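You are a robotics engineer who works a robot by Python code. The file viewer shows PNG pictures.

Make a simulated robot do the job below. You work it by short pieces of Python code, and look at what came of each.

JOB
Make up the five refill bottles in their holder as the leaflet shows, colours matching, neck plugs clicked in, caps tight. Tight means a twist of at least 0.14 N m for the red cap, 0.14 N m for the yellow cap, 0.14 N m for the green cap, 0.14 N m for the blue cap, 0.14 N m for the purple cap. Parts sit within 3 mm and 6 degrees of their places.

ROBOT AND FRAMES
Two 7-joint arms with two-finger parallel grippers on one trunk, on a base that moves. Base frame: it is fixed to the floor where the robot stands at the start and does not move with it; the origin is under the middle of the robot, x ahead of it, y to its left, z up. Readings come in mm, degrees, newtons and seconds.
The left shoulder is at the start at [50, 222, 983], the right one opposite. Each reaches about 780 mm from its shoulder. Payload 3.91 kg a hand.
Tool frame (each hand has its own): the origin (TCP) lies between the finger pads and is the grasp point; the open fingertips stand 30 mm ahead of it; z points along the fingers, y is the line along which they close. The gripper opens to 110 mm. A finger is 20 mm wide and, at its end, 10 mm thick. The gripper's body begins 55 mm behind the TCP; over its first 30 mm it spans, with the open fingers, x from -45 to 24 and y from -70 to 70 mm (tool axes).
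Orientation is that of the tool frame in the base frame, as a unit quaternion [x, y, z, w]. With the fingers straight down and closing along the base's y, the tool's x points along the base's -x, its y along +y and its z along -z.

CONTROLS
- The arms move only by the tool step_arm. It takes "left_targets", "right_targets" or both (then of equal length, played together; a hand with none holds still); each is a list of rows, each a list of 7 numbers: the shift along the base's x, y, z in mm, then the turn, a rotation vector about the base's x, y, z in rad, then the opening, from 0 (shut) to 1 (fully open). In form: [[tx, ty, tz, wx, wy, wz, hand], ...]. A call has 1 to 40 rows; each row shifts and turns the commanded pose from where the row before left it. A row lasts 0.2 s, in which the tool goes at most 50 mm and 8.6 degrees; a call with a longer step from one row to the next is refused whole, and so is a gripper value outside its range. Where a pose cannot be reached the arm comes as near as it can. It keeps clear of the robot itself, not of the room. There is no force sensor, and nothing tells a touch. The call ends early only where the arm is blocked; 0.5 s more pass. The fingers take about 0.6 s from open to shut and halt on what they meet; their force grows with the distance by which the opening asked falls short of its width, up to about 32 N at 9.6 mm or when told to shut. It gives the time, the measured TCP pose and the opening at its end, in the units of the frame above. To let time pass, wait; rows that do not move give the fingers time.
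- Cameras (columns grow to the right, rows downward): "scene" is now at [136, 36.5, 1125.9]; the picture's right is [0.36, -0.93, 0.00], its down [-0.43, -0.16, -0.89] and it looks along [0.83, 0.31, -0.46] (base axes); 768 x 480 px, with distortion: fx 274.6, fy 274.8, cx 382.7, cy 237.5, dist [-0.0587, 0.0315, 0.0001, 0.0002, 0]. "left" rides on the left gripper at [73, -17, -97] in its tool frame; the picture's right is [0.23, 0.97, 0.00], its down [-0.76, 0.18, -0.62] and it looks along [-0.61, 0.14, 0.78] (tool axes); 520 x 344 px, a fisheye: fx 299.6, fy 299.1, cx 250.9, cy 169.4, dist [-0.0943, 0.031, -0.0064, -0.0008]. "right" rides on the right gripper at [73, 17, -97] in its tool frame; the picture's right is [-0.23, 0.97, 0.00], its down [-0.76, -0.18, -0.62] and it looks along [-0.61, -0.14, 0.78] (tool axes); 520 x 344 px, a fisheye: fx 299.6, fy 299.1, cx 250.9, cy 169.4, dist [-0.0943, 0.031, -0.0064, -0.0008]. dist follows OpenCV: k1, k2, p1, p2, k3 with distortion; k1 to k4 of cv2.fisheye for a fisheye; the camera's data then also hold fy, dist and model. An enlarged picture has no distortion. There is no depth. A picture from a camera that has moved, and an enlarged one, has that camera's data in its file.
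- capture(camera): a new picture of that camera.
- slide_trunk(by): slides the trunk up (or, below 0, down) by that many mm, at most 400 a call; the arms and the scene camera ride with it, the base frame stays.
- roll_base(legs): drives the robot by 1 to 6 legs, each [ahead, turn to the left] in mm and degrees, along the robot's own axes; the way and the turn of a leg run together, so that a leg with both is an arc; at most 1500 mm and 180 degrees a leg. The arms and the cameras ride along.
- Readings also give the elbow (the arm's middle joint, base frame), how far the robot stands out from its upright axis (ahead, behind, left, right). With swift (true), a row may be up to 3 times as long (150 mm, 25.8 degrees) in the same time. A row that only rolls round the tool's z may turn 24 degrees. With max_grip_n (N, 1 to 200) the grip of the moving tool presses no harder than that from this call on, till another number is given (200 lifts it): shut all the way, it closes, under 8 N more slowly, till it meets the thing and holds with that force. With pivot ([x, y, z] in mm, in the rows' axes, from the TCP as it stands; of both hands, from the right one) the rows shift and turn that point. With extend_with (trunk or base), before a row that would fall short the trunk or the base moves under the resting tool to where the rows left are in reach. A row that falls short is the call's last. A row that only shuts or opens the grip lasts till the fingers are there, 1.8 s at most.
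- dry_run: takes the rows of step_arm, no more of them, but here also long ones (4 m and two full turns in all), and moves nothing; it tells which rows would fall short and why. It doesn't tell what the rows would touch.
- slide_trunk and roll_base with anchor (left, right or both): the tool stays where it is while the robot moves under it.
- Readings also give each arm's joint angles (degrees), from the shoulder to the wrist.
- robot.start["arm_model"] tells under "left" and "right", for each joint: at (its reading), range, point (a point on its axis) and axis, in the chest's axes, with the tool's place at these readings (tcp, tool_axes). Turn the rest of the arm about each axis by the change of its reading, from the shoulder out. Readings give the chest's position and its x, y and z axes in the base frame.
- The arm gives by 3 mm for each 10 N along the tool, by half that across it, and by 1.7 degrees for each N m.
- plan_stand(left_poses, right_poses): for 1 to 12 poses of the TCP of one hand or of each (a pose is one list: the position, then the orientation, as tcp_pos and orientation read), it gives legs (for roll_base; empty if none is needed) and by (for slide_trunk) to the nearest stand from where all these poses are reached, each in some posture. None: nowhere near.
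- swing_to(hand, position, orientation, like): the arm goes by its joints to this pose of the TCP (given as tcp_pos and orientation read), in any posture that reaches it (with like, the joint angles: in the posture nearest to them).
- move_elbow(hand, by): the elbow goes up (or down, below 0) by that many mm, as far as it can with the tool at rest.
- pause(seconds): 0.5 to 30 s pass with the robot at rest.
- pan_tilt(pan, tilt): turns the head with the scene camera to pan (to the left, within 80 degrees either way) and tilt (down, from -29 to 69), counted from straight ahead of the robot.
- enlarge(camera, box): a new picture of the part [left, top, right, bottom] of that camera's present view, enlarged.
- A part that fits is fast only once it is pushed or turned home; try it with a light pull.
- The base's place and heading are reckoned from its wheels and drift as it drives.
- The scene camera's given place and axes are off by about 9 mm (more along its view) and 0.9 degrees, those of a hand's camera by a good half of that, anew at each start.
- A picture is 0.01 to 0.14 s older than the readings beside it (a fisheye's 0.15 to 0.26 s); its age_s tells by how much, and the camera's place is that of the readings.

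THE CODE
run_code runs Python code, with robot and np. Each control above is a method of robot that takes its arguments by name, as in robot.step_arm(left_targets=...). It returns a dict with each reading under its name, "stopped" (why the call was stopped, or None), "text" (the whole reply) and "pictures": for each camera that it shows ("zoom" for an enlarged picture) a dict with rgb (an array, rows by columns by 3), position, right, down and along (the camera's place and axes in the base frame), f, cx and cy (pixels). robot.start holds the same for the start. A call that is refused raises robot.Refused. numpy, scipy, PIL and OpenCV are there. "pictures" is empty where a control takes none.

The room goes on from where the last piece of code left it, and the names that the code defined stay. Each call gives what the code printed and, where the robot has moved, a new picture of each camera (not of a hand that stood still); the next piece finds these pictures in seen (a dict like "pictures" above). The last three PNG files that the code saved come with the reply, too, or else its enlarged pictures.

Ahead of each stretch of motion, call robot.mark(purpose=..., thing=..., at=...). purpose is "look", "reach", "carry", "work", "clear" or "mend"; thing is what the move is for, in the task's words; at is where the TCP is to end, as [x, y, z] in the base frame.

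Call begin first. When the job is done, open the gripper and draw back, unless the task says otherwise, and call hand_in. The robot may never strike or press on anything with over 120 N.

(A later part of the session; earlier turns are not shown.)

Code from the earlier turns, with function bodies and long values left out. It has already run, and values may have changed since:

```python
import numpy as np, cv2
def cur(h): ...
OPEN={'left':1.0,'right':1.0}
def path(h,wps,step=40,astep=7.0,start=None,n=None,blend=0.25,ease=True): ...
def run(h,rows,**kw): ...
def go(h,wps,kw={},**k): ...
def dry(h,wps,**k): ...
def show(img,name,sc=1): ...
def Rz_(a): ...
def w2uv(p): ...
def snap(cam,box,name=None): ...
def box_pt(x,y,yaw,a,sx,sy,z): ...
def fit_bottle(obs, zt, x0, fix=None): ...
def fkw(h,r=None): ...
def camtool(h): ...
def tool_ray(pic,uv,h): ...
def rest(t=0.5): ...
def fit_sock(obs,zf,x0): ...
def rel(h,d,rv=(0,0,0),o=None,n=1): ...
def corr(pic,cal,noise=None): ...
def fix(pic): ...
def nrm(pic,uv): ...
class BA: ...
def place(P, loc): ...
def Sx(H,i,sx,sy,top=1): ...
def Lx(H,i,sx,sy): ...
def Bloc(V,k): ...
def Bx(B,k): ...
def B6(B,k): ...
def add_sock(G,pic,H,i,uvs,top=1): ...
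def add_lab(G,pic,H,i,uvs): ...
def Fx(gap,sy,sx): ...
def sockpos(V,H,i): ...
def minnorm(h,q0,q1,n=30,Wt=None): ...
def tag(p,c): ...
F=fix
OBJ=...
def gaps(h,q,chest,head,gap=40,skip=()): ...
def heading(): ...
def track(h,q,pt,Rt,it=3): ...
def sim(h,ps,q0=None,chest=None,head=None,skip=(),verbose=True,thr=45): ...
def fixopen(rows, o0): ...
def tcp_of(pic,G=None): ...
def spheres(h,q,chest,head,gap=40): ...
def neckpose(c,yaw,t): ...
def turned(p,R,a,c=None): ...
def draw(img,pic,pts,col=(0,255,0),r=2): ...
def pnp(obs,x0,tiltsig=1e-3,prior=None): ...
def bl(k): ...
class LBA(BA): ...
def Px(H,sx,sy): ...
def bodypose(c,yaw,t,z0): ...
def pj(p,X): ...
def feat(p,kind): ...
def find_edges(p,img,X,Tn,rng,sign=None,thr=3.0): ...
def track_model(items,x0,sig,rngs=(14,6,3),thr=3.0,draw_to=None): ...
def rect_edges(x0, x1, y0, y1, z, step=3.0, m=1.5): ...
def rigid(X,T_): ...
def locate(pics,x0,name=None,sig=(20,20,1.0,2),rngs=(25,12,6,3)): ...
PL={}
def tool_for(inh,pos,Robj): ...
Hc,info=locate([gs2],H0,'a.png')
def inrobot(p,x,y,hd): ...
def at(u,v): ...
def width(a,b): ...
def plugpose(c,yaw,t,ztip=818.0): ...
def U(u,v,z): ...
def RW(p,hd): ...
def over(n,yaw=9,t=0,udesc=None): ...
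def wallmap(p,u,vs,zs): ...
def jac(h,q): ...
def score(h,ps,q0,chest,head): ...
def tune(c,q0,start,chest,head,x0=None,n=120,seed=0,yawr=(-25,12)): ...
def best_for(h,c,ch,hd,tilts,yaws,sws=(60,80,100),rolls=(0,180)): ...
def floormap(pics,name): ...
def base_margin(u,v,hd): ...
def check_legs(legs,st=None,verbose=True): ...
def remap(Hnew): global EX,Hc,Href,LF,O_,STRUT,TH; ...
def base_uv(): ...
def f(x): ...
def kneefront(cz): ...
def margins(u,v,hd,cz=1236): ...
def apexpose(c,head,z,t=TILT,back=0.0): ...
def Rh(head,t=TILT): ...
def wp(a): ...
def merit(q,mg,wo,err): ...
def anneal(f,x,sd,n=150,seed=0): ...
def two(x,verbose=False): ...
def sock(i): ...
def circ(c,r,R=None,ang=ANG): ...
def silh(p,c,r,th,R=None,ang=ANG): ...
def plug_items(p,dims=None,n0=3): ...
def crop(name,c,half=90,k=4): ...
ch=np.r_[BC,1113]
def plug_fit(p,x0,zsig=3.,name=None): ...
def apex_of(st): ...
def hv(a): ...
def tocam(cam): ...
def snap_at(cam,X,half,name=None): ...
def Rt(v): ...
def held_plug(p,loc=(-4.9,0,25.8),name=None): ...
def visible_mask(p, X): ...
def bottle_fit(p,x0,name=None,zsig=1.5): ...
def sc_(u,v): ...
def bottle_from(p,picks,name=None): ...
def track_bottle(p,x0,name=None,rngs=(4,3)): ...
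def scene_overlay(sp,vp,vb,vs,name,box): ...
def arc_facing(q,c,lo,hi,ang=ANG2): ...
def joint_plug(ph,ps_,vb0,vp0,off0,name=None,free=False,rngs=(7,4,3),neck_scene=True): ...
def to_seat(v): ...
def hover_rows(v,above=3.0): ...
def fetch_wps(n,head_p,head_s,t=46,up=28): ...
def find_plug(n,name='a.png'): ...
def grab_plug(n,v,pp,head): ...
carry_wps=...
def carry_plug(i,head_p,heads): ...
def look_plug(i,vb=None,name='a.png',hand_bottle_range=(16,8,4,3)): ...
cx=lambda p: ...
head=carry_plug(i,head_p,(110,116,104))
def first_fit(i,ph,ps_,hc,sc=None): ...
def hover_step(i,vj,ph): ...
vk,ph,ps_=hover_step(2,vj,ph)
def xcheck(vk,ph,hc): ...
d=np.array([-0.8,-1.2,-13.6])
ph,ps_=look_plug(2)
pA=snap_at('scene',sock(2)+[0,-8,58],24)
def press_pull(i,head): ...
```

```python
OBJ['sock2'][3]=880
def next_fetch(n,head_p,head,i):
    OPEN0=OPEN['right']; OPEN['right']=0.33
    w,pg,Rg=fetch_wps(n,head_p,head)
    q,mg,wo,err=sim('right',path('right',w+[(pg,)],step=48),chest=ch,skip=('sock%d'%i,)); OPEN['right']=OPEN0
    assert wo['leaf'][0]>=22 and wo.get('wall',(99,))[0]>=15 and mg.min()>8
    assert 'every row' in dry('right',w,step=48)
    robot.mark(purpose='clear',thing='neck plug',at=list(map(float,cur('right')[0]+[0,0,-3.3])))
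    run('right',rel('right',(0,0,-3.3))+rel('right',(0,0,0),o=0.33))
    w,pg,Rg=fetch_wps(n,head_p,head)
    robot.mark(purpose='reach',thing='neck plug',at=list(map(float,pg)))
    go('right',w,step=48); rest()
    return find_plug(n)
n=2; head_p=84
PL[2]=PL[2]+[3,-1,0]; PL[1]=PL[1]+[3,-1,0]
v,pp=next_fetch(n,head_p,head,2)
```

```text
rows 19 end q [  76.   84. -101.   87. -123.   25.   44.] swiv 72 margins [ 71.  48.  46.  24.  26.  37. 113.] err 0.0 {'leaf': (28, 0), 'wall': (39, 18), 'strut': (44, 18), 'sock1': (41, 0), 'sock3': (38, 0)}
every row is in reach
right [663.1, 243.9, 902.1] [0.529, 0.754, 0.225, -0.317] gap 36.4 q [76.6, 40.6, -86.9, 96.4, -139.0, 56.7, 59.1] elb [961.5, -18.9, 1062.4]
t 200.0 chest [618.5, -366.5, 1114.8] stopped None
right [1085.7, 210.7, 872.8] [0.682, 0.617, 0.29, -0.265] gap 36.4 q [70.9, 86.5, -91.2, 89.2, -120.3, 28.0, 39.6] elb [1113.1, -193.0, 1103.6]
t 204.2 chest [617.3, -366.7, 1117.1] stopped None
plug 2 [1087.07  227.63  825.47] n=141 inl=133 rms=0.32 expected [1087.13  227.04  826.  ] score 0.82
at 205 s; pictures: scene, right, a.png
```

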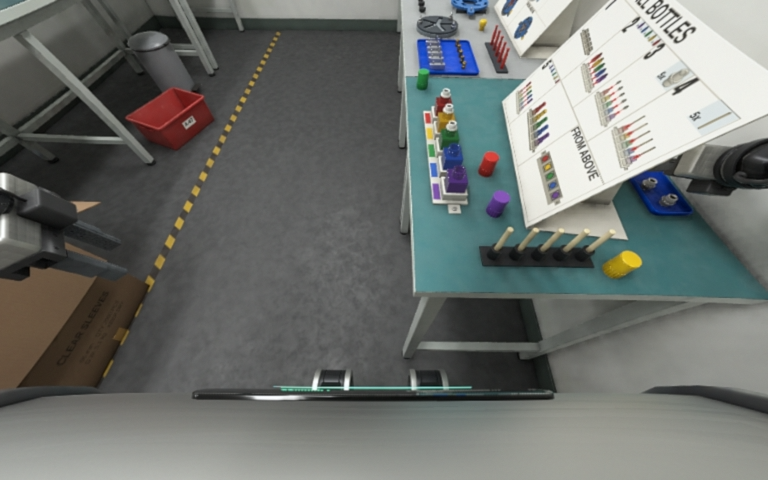

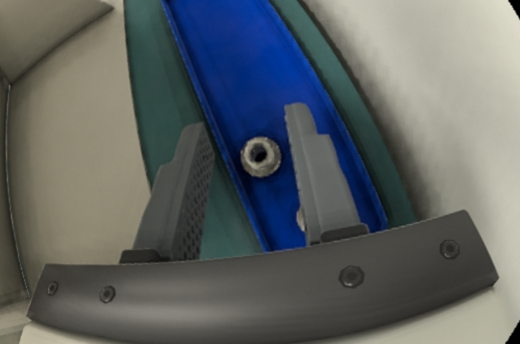

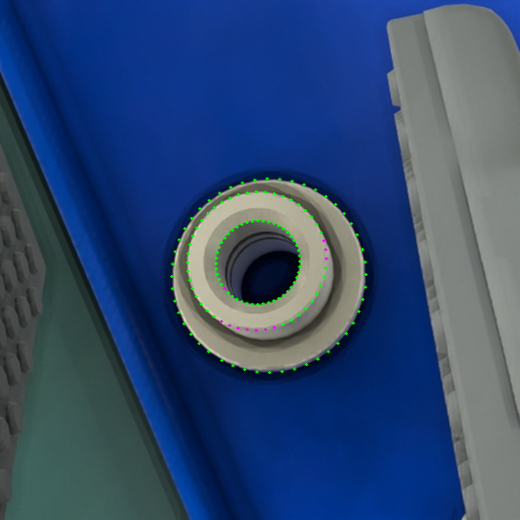

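```python
r=grab_plug(n,v,pp,head_p)
if r: print(r['right_finger_gap'])
ch=np.array(r['chest position'],float) if np.shape(ch)==(3,) else ch
p0=cur('right')[0]; OPEN0=OPEN['right']; OPEN['right']=0.14
for hd in (130,124,118,110,104):
    w,gp,Rp=carry_wps(p0,3,head_p,hd)
    q,mg,wo,err=sim('right',path('right',w+[(gp+[0,0,16],),(gp,)],step=48),chest=ch,skip=('sock3',))
OPEN['right']=OPEN0
```

```text
right [1086.3, 209.5, 847.7] [0.683, 0.616, 0.291, -0.264] gap 36.4 q [67.9, 84.7, -92.4, 87.2, -124.4, 24.4, 44.2] elb [1110.0, -185.5, 1099.3]
t 205.6 chest [617.3, -366.6, 1117.1] stopped None
plug 2 [1087.08  227.53  825.86] n=141 inl=121 rms=0.42 expected [1087.07  227.63  825.47] score 0.8
left to correct [-0.1   1.04 -0.72]
right [1085.9, 212.7, 846.9] [0.682, 0.616, 0.291, -0.265] gap 14.7 q [67.8, 84.5, -92.4, 86.9, -124.5, 24.2, 44.2] elb [1111.5, -183.8, 1093.6]
t 206.7 chest [617.2, -366.7, 1117.1] stopped None
14.7
rows 19 end q [  69.   52.  -80.  108. -129.   47.   35.] swiv 96 margins [ 78.  47.  55.  17.  35.  38. 130.] err 0.0 {'leaf': (37, 18), 'wall': (38, 0), 'sock2': (24, 18), 'sock4': (28, 18)}
rows 19 end q [  68.   51.  -80.  110. -136.   52.   46.] swiv 97 margins [ 78.  47.  55.  16.  28.  37. 123.] err 0.0 {'leaf': (42, 18), 'wall': (38, 0), 'sock2': (26, 18), 'sock4': (28, 18)}
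rows 19 end q [  69.   49.  -81.  111. -141.   57.   54.] swiv 97 margins [ 78.  47.  55.  15.  23.  36. 116.] err 0.0 {'wall': (38, 0), 'sock2': (27, 18), 'sock4': (29, 18)}
rows 19 end q [  69.   46.  -82.  112. -146.   65.   64.] swiv 98 margins [ 78.  47.  55.  15.  18.  33. 107.] err 0.0 {'leaf': (43, 17), 'wall': (38, 0), 'sock2': (29, 18), 'sock4': (30, 18)}
rows 19 end q [  70.   44.  -83.  112. -149.   70.   71.] swiv 98 margins [ 78.  47.  55.  14.  15.  31. 100.] err 0.0 {'leaf': (40, 18), 'wall': (38, 0), 'sock2': (31, 18), 'sock4': (32, 18)}
at 207 s; pictures: scene, right, b.png
```

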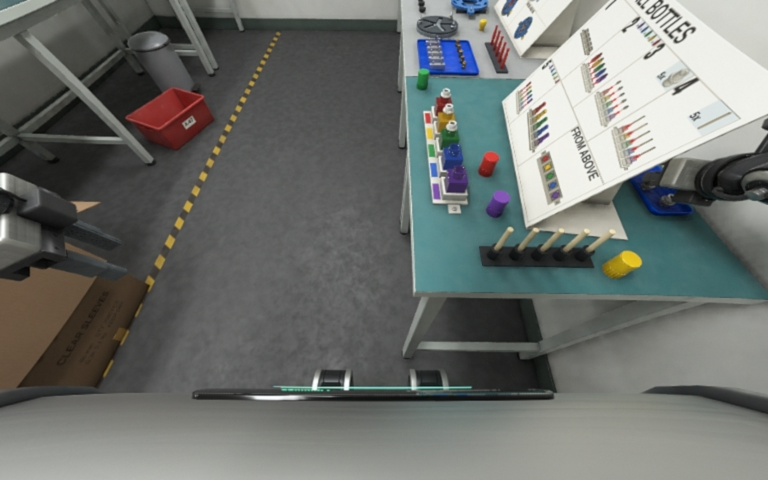

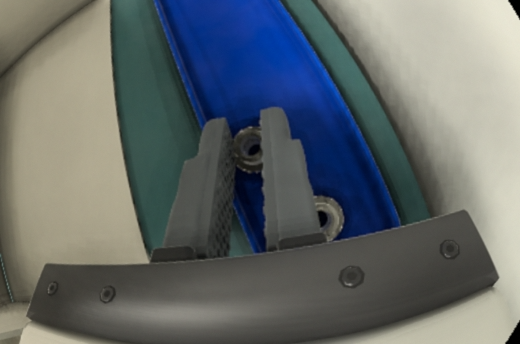

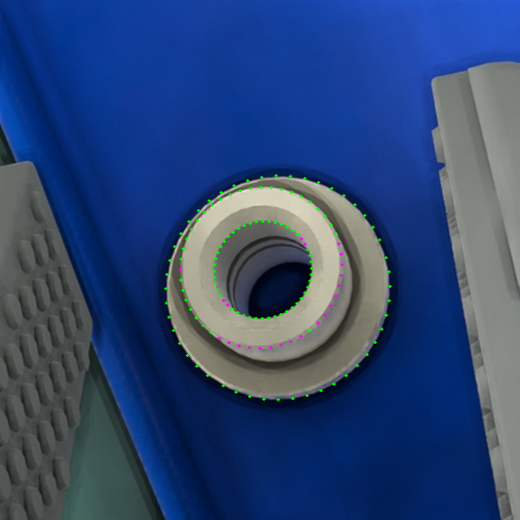

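```python
i=3
head=carry_plug(i,head_p,(128,124))
ph,ps_=look_plug(i)
def show_first(i,ph,ps_):
    x0=np.r_[sock(i)+[1.0,0.8,0.1],0,0,Hc[3]]
    for k in [(-1,1,1),(1,1,1),(1,-1,1),(-1,-1,1)]:
        X=x0[:3]+Rz_(np.radians(x0[5]))@bl(k); print(k,pj(F(ps_),X),pj(F(ph),X))
    show(np.hstack([ph['rgb'],np.pad(ps_['rgb'],((0,40),(0,0),(0,0)))]),'a.png')
show_first(i,ph,ps_)
```

```text
rows 19 end q [  69.   52.  -80.  109. -132.   49.   39.] swiv 96 margins [ 78.  47.  55.  17.  32.  38. 128.] err 0.0 {'leaf': (39, 18), 'wall': (38, 0), 'sock2': (25, 18), 'sock4': (28, 18)}
right [688.8, 163.8, 921.6] [0.406, 0.826, 0.173, -0.35] gap 14.7 q [69.6, 56.3, -78.1, 115.6, -129.9, 51.9, 40.1] elb [1033.2, -71.5, 1055.4]
t 210.7 chest [617.2, -366.7, 1117.6] stopped None
(-1, 1, 1) [[318.25 231.97]] [[194.19 100.2 ]]
(1, 1, 1) [[415.05 233.43]] [[449.8  174.32]]
(1, -1, 1) [[428.27 300.65]] [[359.24 434.  ]]
(-1, -1, 1) [[328.08 299.1 ]] [[104.19 349.99]]
at 211 s; pictures: scene, right, a.png
```

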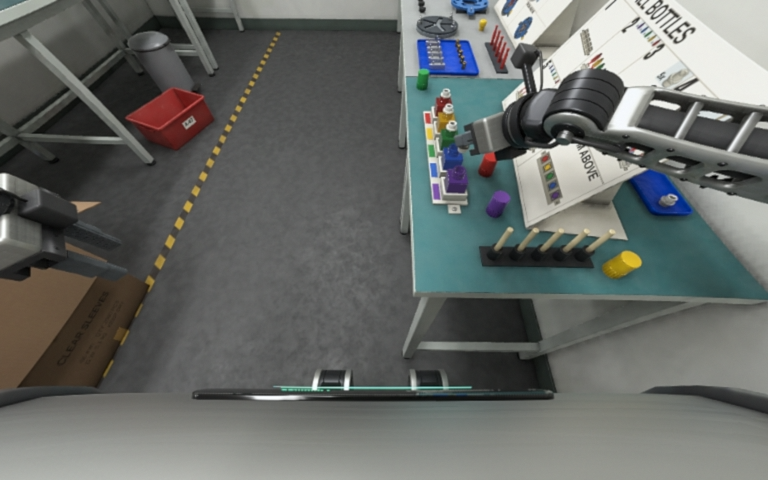

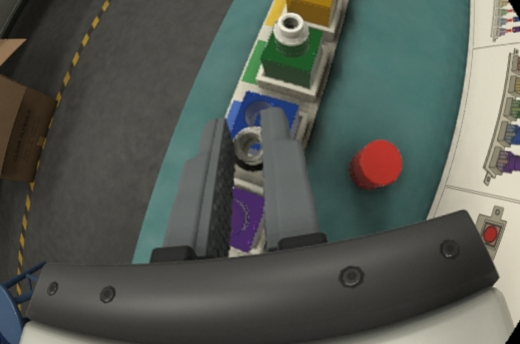

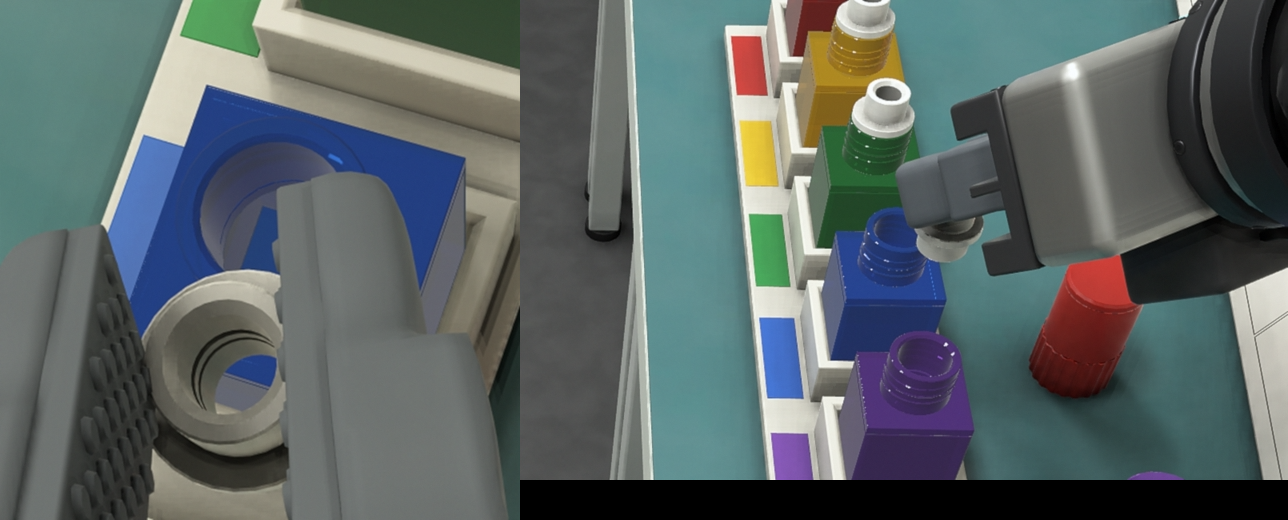

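```python
vj=first_fit(3,ph,ps_,[(206,86),(465,157)],[(316,232),None,(426,301),(325,299)])
```

```text
[665.66 196.88 806.31  -0.    -0.     8.57] [667.45 199.64 806.86   0.     0.     9.35] 0.08
[678.75 177.63 900.85   1.36  -1.68] n=120 inl=83 rms=0.49 [1.79 2.76 0.56]
[665.69 197.57 806.35   9.01 677.02 175.79 900.12   0.27  -1.57   1.94   1.76   1.65   8.24  20.9   61.16   8.94] n=275 inl=258 rms=0.33 [-11.58  21.74 -21.16]
at 211 s; pictures: a.png
```

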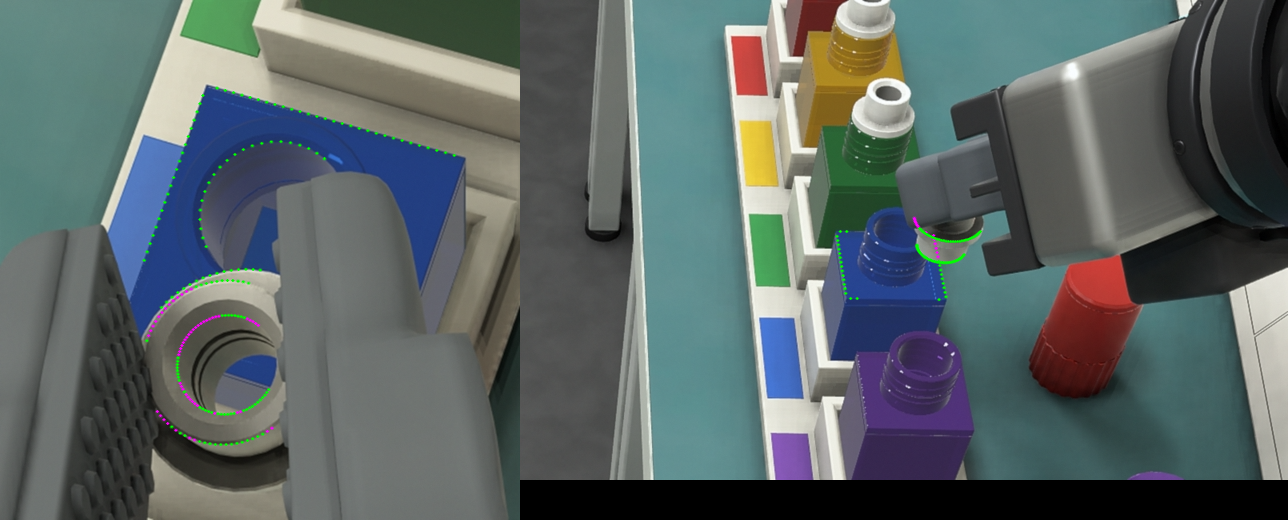

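```python
vk,ph,ps_=hover_step(3,vj,ph)
```

```text
[-11.58  21.74  -8.7 ]
[-4.04  0.03 24.01]
right [677.1, 187.1, 912.8] [0.406, 0.826, 0.173, -0.35] gap 14.7 q [69.6, 52.1, -78.2, 109.3, -129.3, 50.7, 37.7] elb [1016.8, -56.3, 1050.5]
t 212.1 chest [617.3, -366.7, 1117.6] stopped None
[665.72 197.58 806.36   9.18 665.74 198.19 892.22  -0.08  -1.51   3.76   2.07   1.81   8.24  20.91  61.17   8.96] n=216 inl=197 rms=0.40 [ -0.26  -0.6  -13.25]
at 213 s; pictures: scene, right, a.png
```

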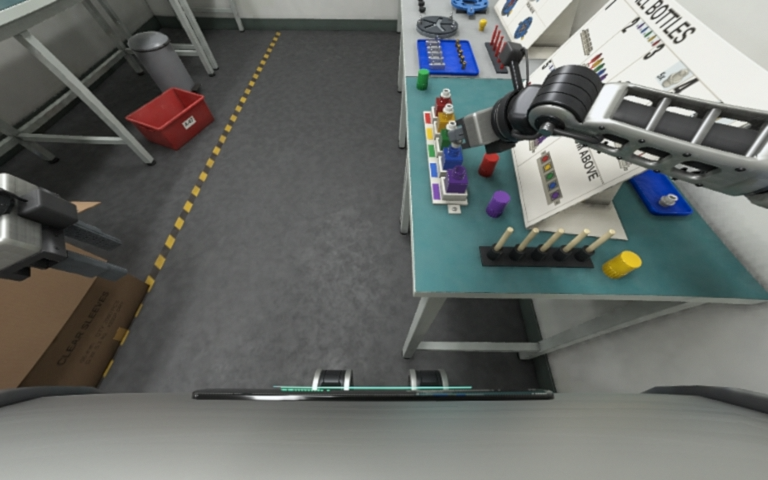

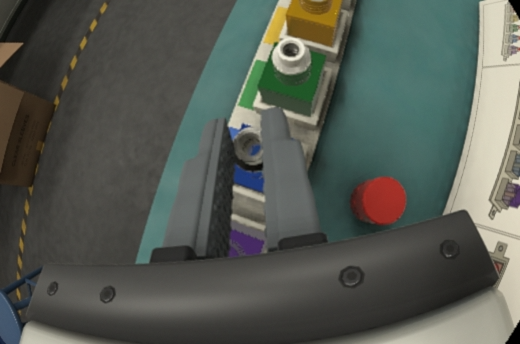

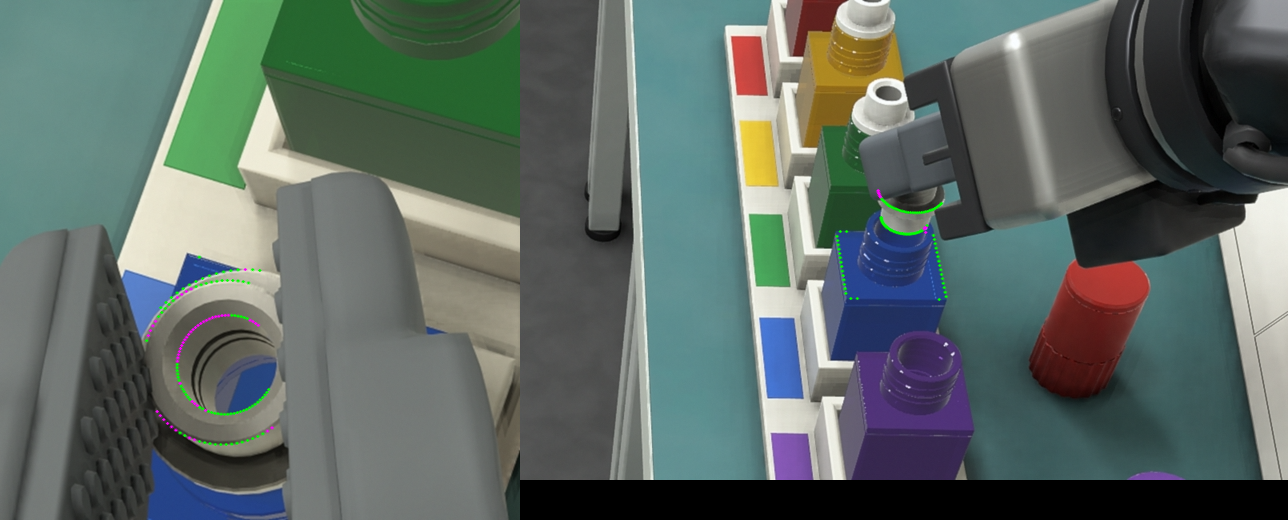

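```python
d=to_seat(vk)
run('right',rel('right',(d[0],d[1],-2))+rel('right',(0,0,d[2]+2),n=3)); rest()
ph,ps_=look_plug(3); pA=snap_at('scene',sock(3)+[0,-8,58],24); show(np.hstack([ph['rgb'][:480],pA['rgb']]),'a.png')
```

```text
right [677.6, 185.1, 900.8] [0.406, 0.826, 0.172, -0.35] gap 14.7 q [67.8, 52.0, -78.4, 108.8, -131.3, 49.3, 38.3] elb [1014.4, -57.2, 1046.1]
t 213.8 chest [617.9, -367.7, 1116.3] stopped None
at 214 s; pictures: scene, right, a.png
```

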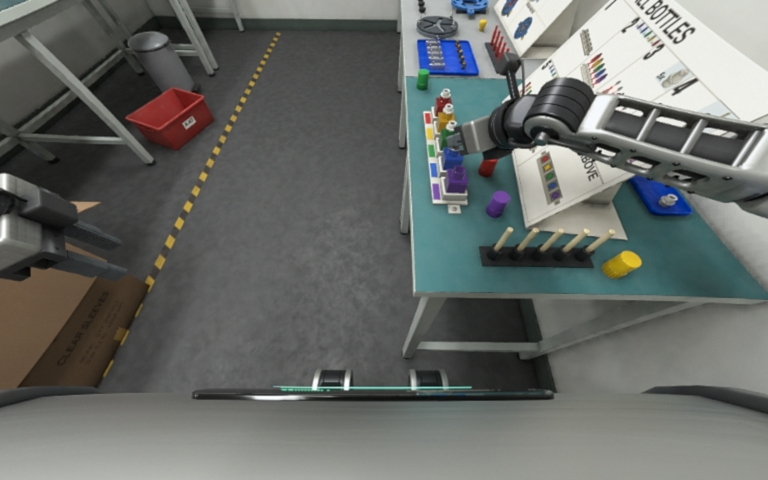

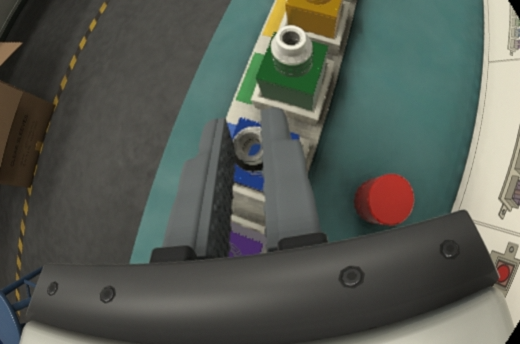

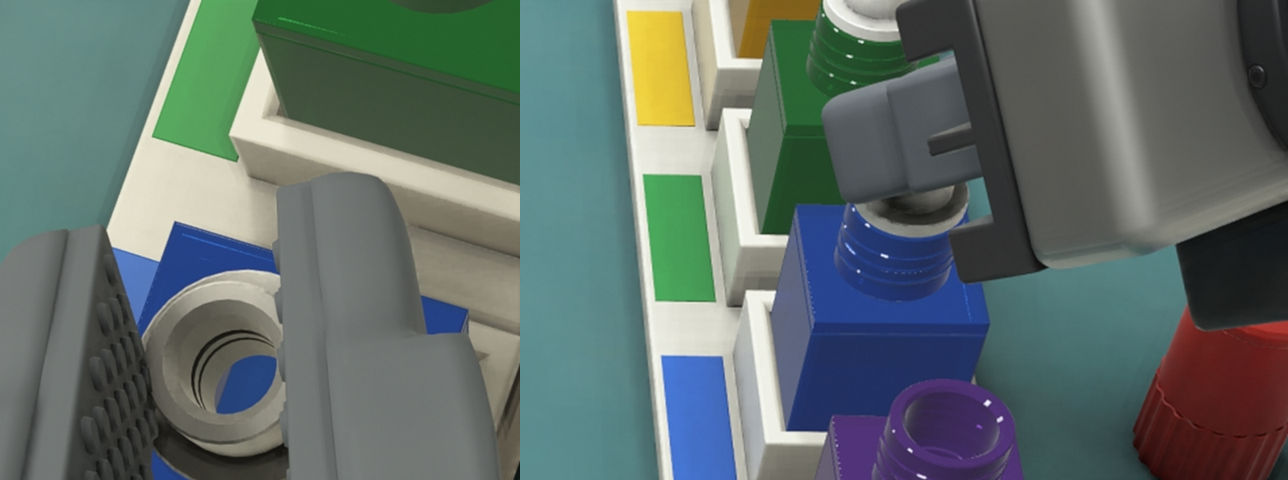

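```python
press_pull(3,head)
```

```text
right [676.0, 186.8, 900.8] [0.406, 0.824, 0.176, -0.353] gap 14.6 q [67.5, 51.7, -78.3, 108.5, -131.8, 49.1, 38.4] elb [1014.5, -57.3, 1042.4]
t 215.2 chest [618.7, -369.2, 1117.1] stopped None
right [676.0, 186.4, 902.8] [0.407, 0.826, 0.173, -0.349] gap 14.6 q [68.0, 51.8, -78.2, 108.7, -130.8, 49.9, 38.0] elb [1012.7, -59.7, 1046.5]
t 216.2 chest [617.8, -367.8, 1117.1] stopped None
at 217 s; pictures: scene, a.png, b.png
```

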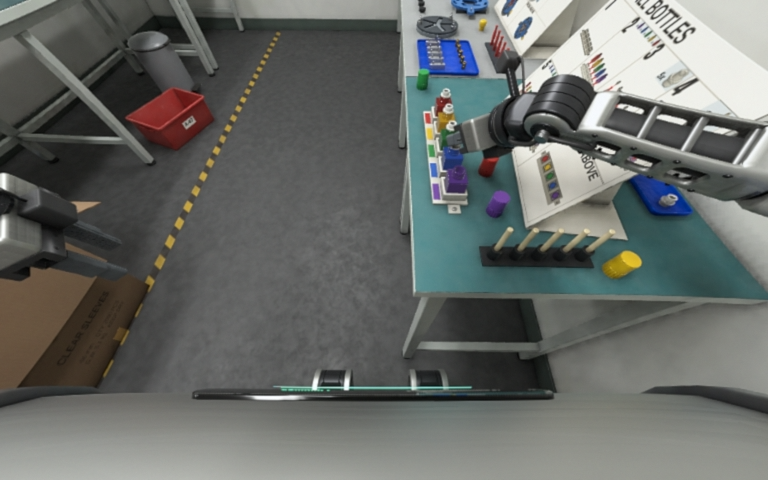

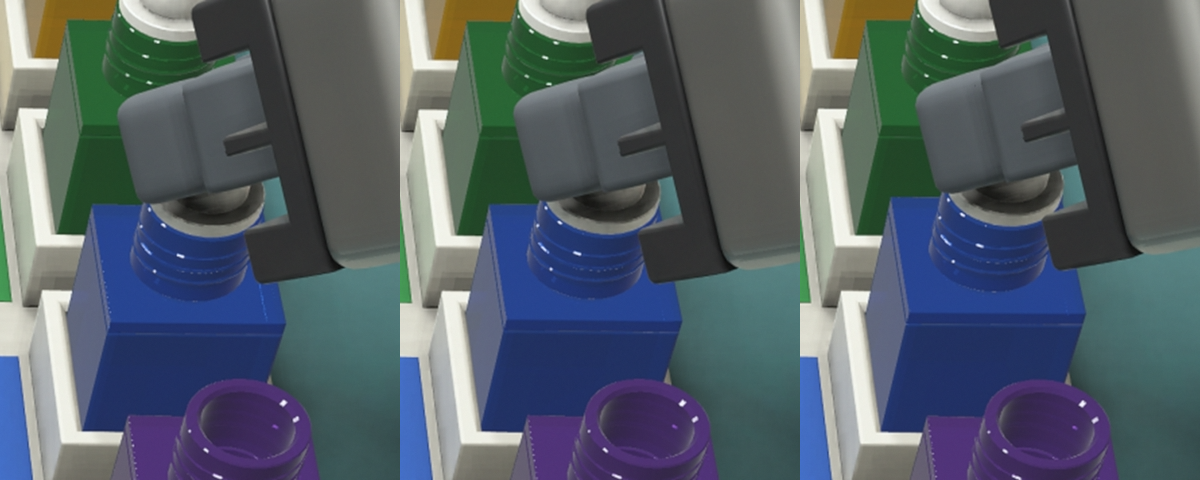

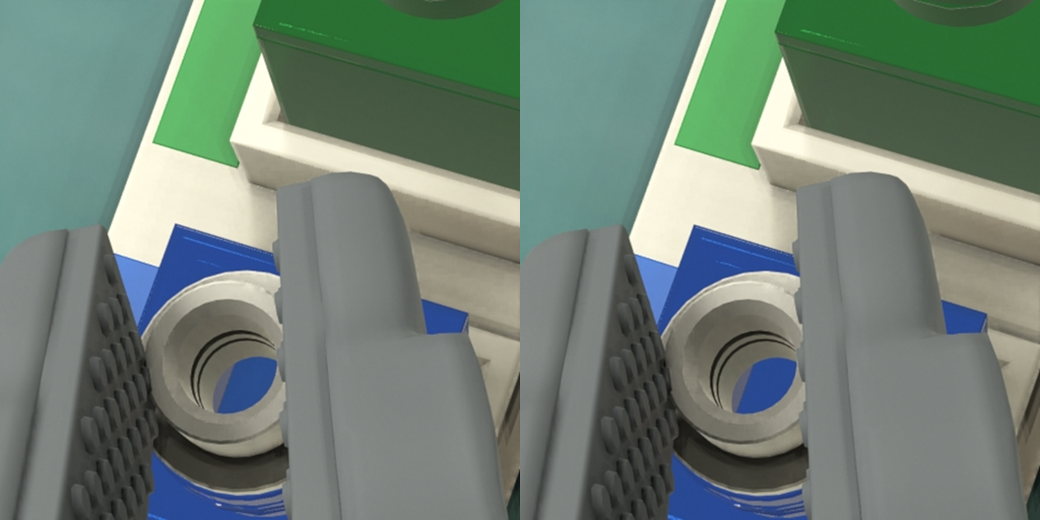

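```python
OBJ['sock3'][3]=880
n=1
OPEN0=OPEN['right']
for hp in (70,78,84):
    OPEN['right']=0.33
    w,pg,Rg=fetch_wps(n,hp,head)
    q,mg,wo,err=sim('right',path('right',w+[(pg,)],step=48),chest=ch,skip=('sock3',))
    OPEN['right']=0.14
    for hd in (140,132,124):
        w2,gp,Rp=carry_wps(pg,4,hp,hd)
        sim('right',path('right',w2+[(gp+[0,0,16],),(gp,)],step=48,start=(pg,Rg)),q0=q,chest=ch,skip=('sock4',))
OPEN['right']=OPEN0
```

```text
rows 19 end q [  70.   89.  -97.   96. -143.   35.   72.] swiv 71 margins [ 80.  41.  50.  13.  21.  35. 100.] err 0.0 {'leaf': (29, 8), 'wall': (35, 18), 'sock2': (31, 0), 'sock4': (34, 0)}
rows 20 end q [  67.   61.  -81.  119. -124.   43.   27.] swiv 94 margins [ 78.  42.  51.   7.  23.  33. 102.] err 0.0 {'wall': (40, 0), 'sock3': (22, 19)}
rows 20 end q [  66.   60.  -81.  122. -135.   49.   42.] swiv 95 margins [ 78.  42.  51.   5.  23.  33. 102.] err 0.0 {'leaf': (44, 10), 'wall': (40, 0), 'sock3': (24, 19)}
rows 19 end q [  66.   57.  -81.  124. -143.   56.   54.] swiv 96 margins [ 78.  42.  51.   4.  21.  31. 102.] err 0.0 {'wall': (40, 0), 'sock3': (26, 18)}
rows 19 end q [  72.   91.  -99.   94. -136.   27.   59.] swiv 70 margins [ 81.  39.  48.  14.  28.  38. 113.] err 0.0 {'leaf': (30, 8), 'wall': (31, 18), 'sock2': (31, 0), 'sock4': (34, 0)}
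rows 20 end q [  67.   61.  -81.  119. -124.   43.   27.] swiv 94 margins [ 78.  40.  49.   7.  31.  38. 116.] err 0.0 {'wall': (31, 3), 'sock3': (22, 19)}
rows 19 end q [  66.   60.  -80.  122. -135.   49.   42.] swiv 95 margins [ 78.  40.  49.   6.  29.  37. 116.] err 0.0 {'wall': (31, 2), 'sock3': (24, 18)}
rows 19 end q [  66.   57.  -81.  124. -143.   56.   54.] swiv 96 margins [ 78.  40.  49.   4.  21.  35. 116.] err 0.0 {'wall': (31, 2), 'sock3': (26, 18)}
rows 19 end q [  73.   92. -100.   92. -125.   21.   44.] swiv 70 margins [ 81.  39.  47.  14.  34.  41. 127.] err 0.0 {'leaf': (31, 8), 'wall': (23, 14), 'sock2': (31, 0), 'sock4': (34, 0)}
rows 19 end q [  67.   61.  -81.  119. -124.   43.   27.] swiv 94 margins [ 78.  39.  48.   8.  40.  40. 131.] err 0.0 {'wall': (24, 2), 'sock3': (22, 18)}
rows 19 end q [  66.   60.  -80.  122. -135.   49.   42.] swiv 95 margins [ 79.  39.  48.   6.  29.  39. 127.] err 0.0 {'wall': (24, 2), 'sock3': (24, 18)}
rows 19 end q [  65.   57.  -80.  124. -143.   56.   54.] swiv 96 margins [ 79.  39.  48.   4.  21.  37. 117.] err 0.0 {'wall': (24, 2), 'sock3': (26, 18)}
at 217 s; pictures: none, as the robot has not moved
```

```python
n=1; head_p=76
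v,pp=next_fetch(n,head_p,head,3)
```

```text
rows 19 end q [  72.   91.  -99.   95. -138.   29.   63.] swiv 71 margins [ 81.  40.  48.  14.  26.  38. 109.] err 0.0 {'leaf': (30, 8), 'wall': (33, 18), 'sock2': (31, 0), 'sock4': (34, 0)}
every row is in reach
right [677.2, 186.8, 900.6] [0.403, 0.828, 0.172, -0.349] gap 36.8 q [67.7, 51.8, -78.3, 108.4, -130.9, 49.2, 37.5] elb [1015.0, -58.9, 1044.6]
t 217.3 chest [617.7, -367.8, 1117.2] stopped None
right [1106.6, 170.7, 872.7] [0.727, 0.564, 0.307, -0.243] gap 36.8 q [72.5, 93.1, -94.6, 97.4, -132.2, 32.1, 56.7] elb [1120.8, -223.9, 1116.0]
t 221.3 chest [616.9, -367.1, 1116.7] stopped None
plug 1 [1108.63  185.38  826.29] n=141 inl=135 rms=0.35 expected [1109.13  186.61  826.11] score 0.83
at 222 s; pictures: scene, right, a.png
```

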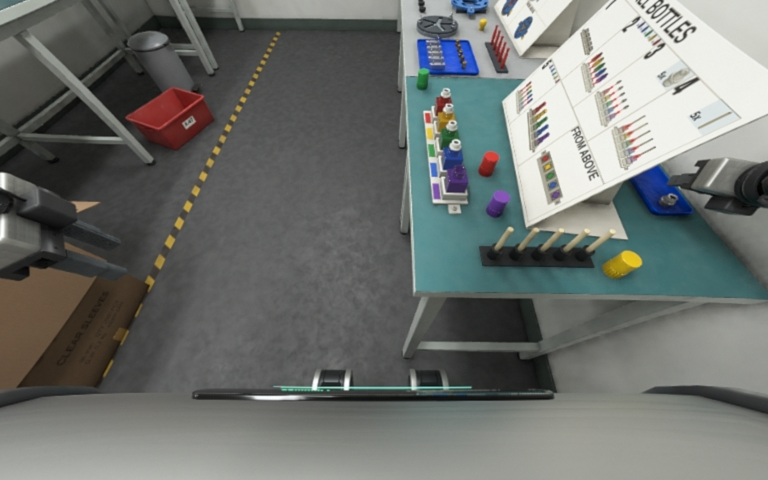

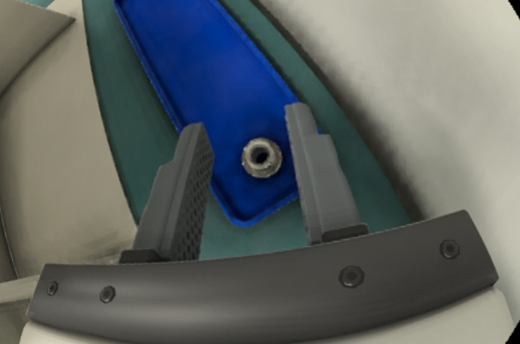

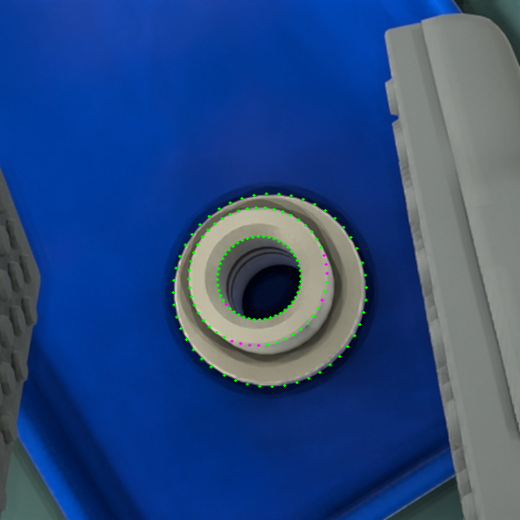

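```python
r=grab_plug(n,v,pp,head_p)
if r: print(r['right_finger_gap'])
p0=cur('right')[0]; OPEN0=OPEN['right']; OPEN['right']=0.14
for hd in (150,144,138):
    w,gp,Rp=carry_wps(p0,4,head_p,hd)
    q,mg,wo,err=sim('right',path('right',w+[(gp+[0,0,16],),(gp,)],step=48),chest=ch,skip=('sock4',))
    print(dry('right',w+[(gp+[0,0,16],),(gp,)],step=48))
OPEN['right']=OPEN0
```

```text
right [1106.2, 170.9, 847.5] [0.727, 0.564, 0.307, -0.243] gap 36.8 q [70.0, 91.0, -96.8, 95.2, -138.0, 28.7, 63.2] elb [1119.7, -218.7, 1108.4]
t 222.8 chest [616.9, -367.1, 1116.7] stopped None
plug 1 [1109.27  186.88  824.68] n=141 inl=127 rms=0.44 expected [1108.63  185.38  826.29] score 0.74
left to correct [ 0.34 -0.31 -0.57]
right [1106.3, 170.8, 847.9] [0.725, 0.565, 0.312, -0.24] gap 14.2 q [69.9, 91.0, -96.8, 95.5, -139.2, 29.1, 63.9] elb [1119.3, -217.2, 1107.6]
t 223.8 chest [616.8, -367.2, 1116.7] stopped None
14.2
rows 20 end q [  66.   62.  -79.  115. -107.   40.    4.] swiv 94 margins [ 80.  39.  51.  10.  27.  37. 111.] err 0.0 {'leaf': (40, 19), 'wall': (33, 0), 'sock3': (20, 19)}
every row is in reach
every row is in reach
rows 20 end q [  66.   61.  -79.  118. -117.   42.   17.] swiv 94 margins [ 80.  39.  51.   8.  27.  38. 110.] err 0.0 {'wall': (33, 0), 'sock3': (21, 19)}
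every row is in reach
every row is in reach
rows 20 end q [  65.   61.  -78.  120. -127.   45.   30.] swiv 95 margins [ 81.  39.  51.   7.  27.  37. 110.] err 0.0 {'wall': (33, 0), 'sock3': (22, 19)}
every row is in reach
every row is in reach
at 224 s; pictures: scene, right, b.png
```

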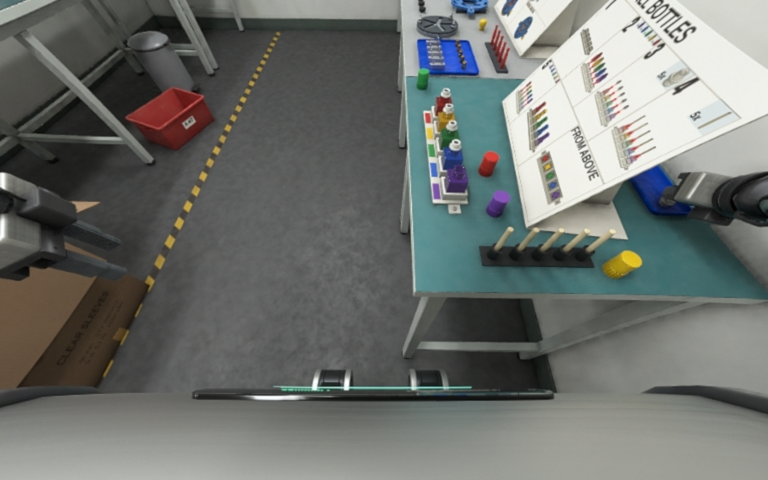

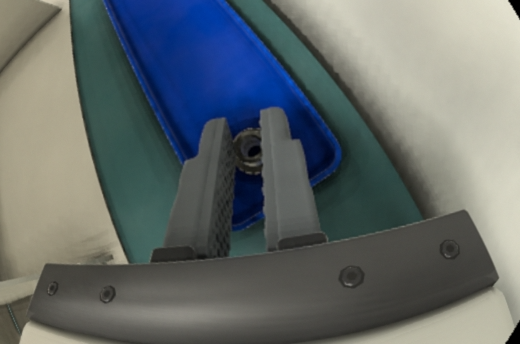

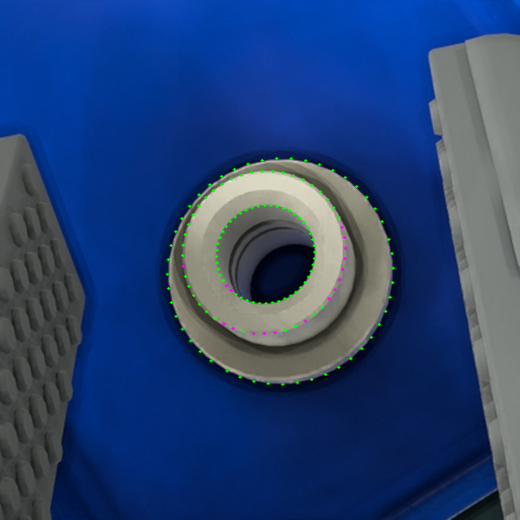

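```python
i=4; head=144
w,gp,Rp=carry_wps(cur('right')[0],4,head_p,head)
robot.mark(purpose='carry',thing='neck plug',at=list(map(float,gp)))
go('right',w,step=48); rest()
ph,ps_=look_plug(i); show_first(i,ph,ps_)
```

```text
right [705.8, 112.9, 922.0] [0.286, 0.877, 0.117, -0.369] gap 14.1 q [69.0, 66.8, -79.1, 121.8, -112.2, 42.6, 15.6] elb [1067.7, -109.3, 1072.3]
t 228.1 chest [616.4, -368.1, 1118.9] stopped None
(-1, 1, 1) [[312.96 224.14]] [[237.27  91.02]]
(1, 1, 1) [[416.13 225.77]] [[457.3  233.85]]
(1, -1, 1) [[431.07 302.14]] [[297.11 458.2 ]]
(-1, -1, 1) [[324.07 300.39]] [[ 83.22 307.5 ]]
at 229 s; pictures: scene, right, a.png
```

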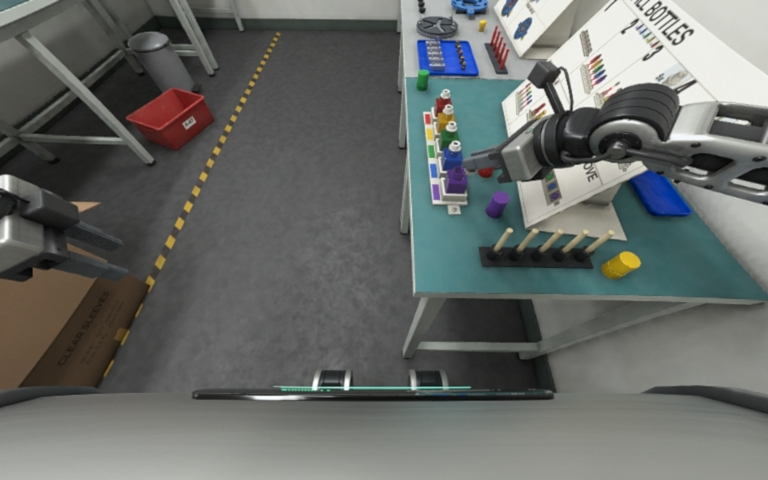

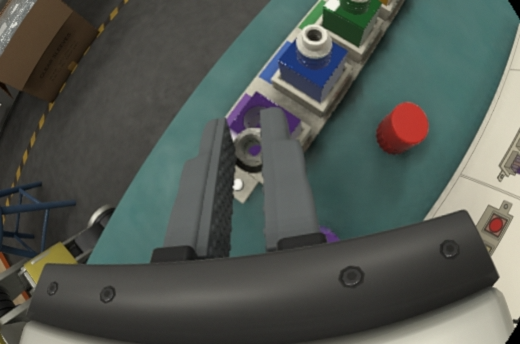

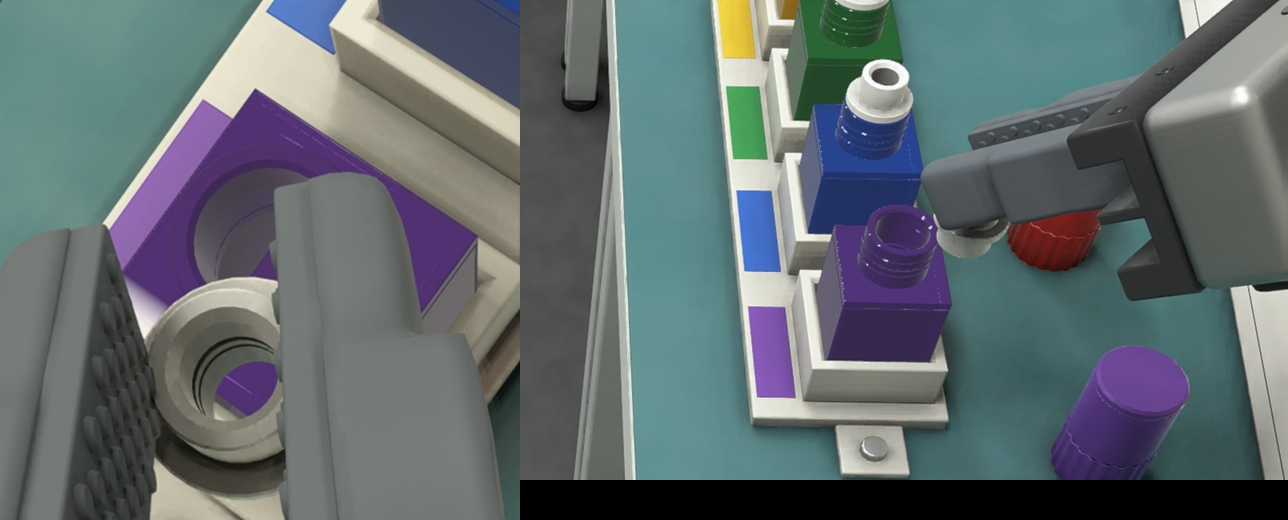

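```python
vj=first_fit(4,ph,ps_,[(256,89),(477,236)],[(314,226),None,(431,305),(323,303)])
```

```text
[676.12 134.86 806.3    0.    -0.     8.14] [677.9  137.62 806.86  -0.     0.     8.27] 0.09
[695.51 122.41 908.29   4.28  -3.89] n=104 inl=71 rms=0.62 [1.78 2.76 0.56]
[676.32 135.55 806.32   8.23 693.96 120.91 908.08   0.66  -8.04   2.34   1.57   3.49   8.24  20.91  61.17   8.94] n=249 inl=181 rms=0.43 [-18.93  14.54 -29.23]
at 229 s; pictures: a.png
```

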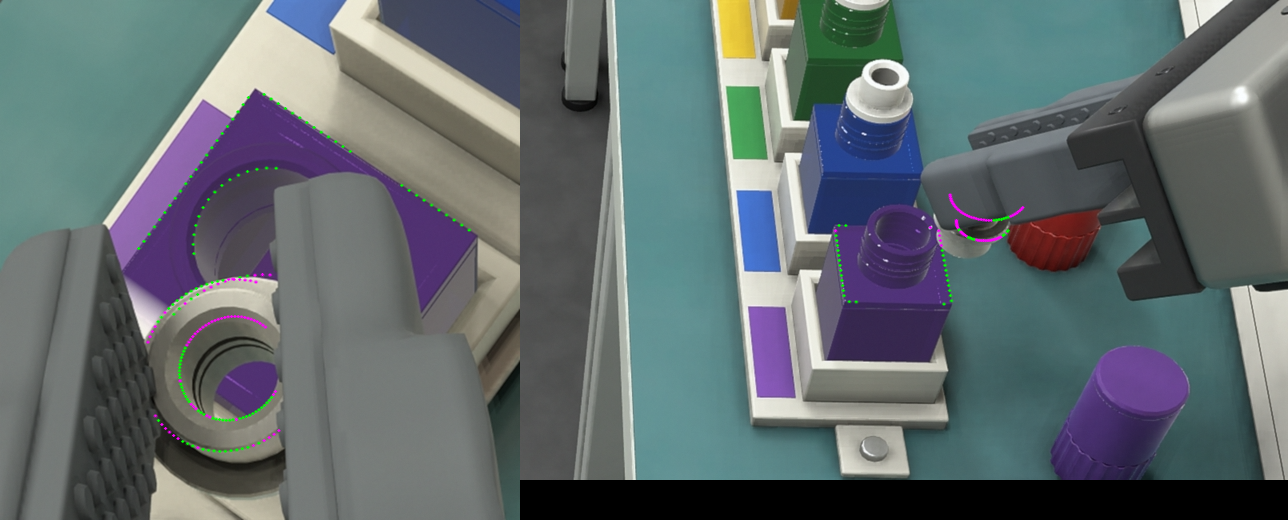

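```python
st=tcp_of(ph); off=np.array([2.0,1.8,2.0])
for loc in ((-4.3,0.13,23.2),(-4.8,0.13,23.8)):
  for off in ([2.0,1.8,2.0],[2.2,1.8,3.2]):
    off=np.array(off)
    vj,info=joint_plug(ph,ps_,np.r_[676.3,135.5,806.3,8.23],np.r_[st[0]+st[1].apply(loc)-off,0,0],off,'a.png',rngs=(6,4,3)); print(vj,info,to_seat(vj), st[1].inv().apply(vj[4:7]+vj[9:12]-st[0]))
```

```text
[676.28 135.77 806.31   8.22 692.24 120.84 900.15  -0.46  -1.16   2.15   1.45   2.89   8.24  20.9   61.17   8.92] n=295 inl=272 rms=0.39 [-16.15  15.   -21.23] [-4.83  0.07 23.99]
[676.29 135.78 806.3    8.22 692.24 120.85 900.14  -0.46  -1.18   2.15   1.43   2.92   8.24  20.9   61.17   8.93] n=296 inl=274 rms=0.40 [-16.14  15.   -21.22] [-4.82  0.08 23.98]
[676.28 135.77 806.31   8.22 692.24 120.85 900.14  -0.45  -1.16   2.14   1.44   2.88   8.24  20.9   61.17   8.92] n=294 inl=273 rms=0.40 [-16.15  15.   -21.22] [-4.84  0.07 24.  ]
[676.29 135.79 806.29   8.22 692.24 120.87 900.12  -0.45  -1.17   2.15   1.42   2.92   8.24  20.9   61.17   8.93] n=295 inl=274 rms=0.40 [-16.14  15.   -21.22] [-4.83  0.07 23.99]
at 229 s; pictures: a.png
```

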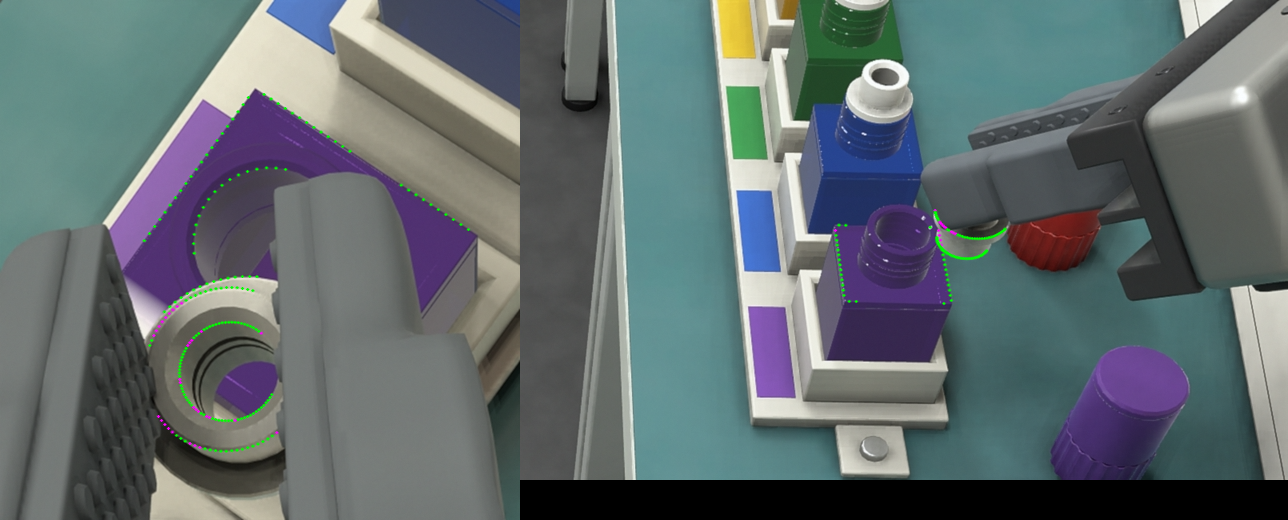

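```python
vk,ph,ps_=hover_step(4,vj,ph)
```

```text
[-16.14  15.    -8.76]
[-4.83  0.07 23.99]
right [690.6, 125.0, 911.9] [0.286, 0.876, 0.118, -0.369] gap 14.1 q [68.3, 62.3, -79.3, 118.0, -114.2, 42.5, 16.3] elb [1052.8, -88.2, 1063.8]
t 229.5 chest [616.5, -368.1, 1118.9] stopped None
[676.35 135.7  806.28   8.39 676.42 133.81 889.9   -0.26  -1.16   1.76   2.16   1.58   8.24  20.9   61.17   8.96] n=235 inl=199 rms=0.41 [ -0.26   1.94 -11.  ]
at 230 s; pictures: scene, right, a.png
```

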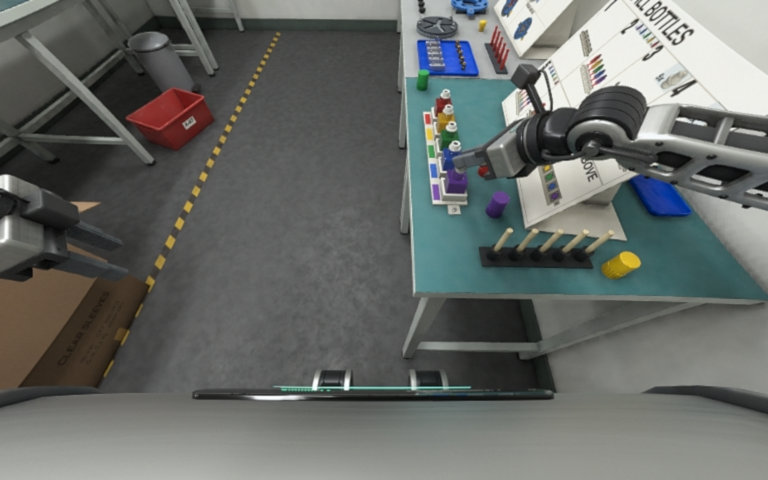

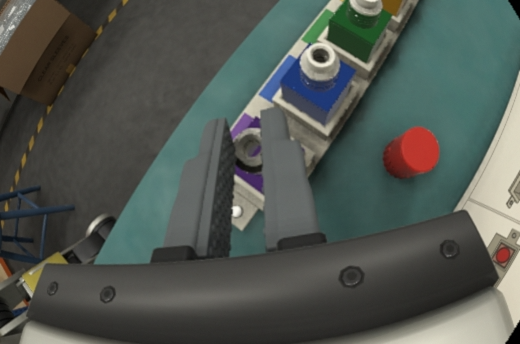

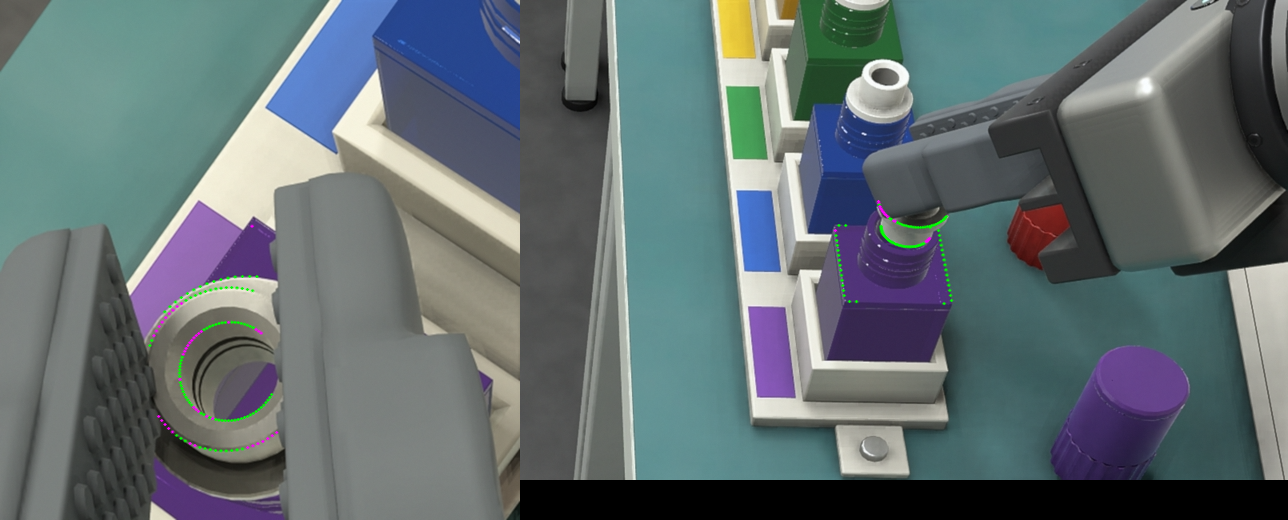

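```python
xcheck(vk,ph,[(253.5,216),(492.5,379)])
```

```text
-1 [ -0.94   1.56 -12.  ] 0.09
0 [ -0.73   1.44 -11.  ] 0.03
1 [ -0.52   1.32 -10.01] 0.11
at 230 s; pictures: none, as the robot has not moved
```

```python
d=np.array([-0.5,1.6,-11.1])
run('right',rel('right',(d[0],d[1],-0.5))+rel('right',(0,0,d[2]+0.5),n=3)); rest()
ph,ps_=look_plug(4); pA=snap_at('scene',sock(4)+[0,-8,58],24); show(np.hstack([ph['rgb'][:480],pA['rgb']]),'a.png')
```

```text
right [690.5, 129.3, 902.5] [0.284, 0.876, 0.118, -0.371] gap 14.1 q [67.0, 61.7, -79.7, 116.8, -115.4, 41.1, 16.0] elb [1051.6, -90.3, 1056.6]
t 231.2 chest [616.5, -368.5, 1119.0] stopped None
at 232 s; pictures: scene, right, a.png
```

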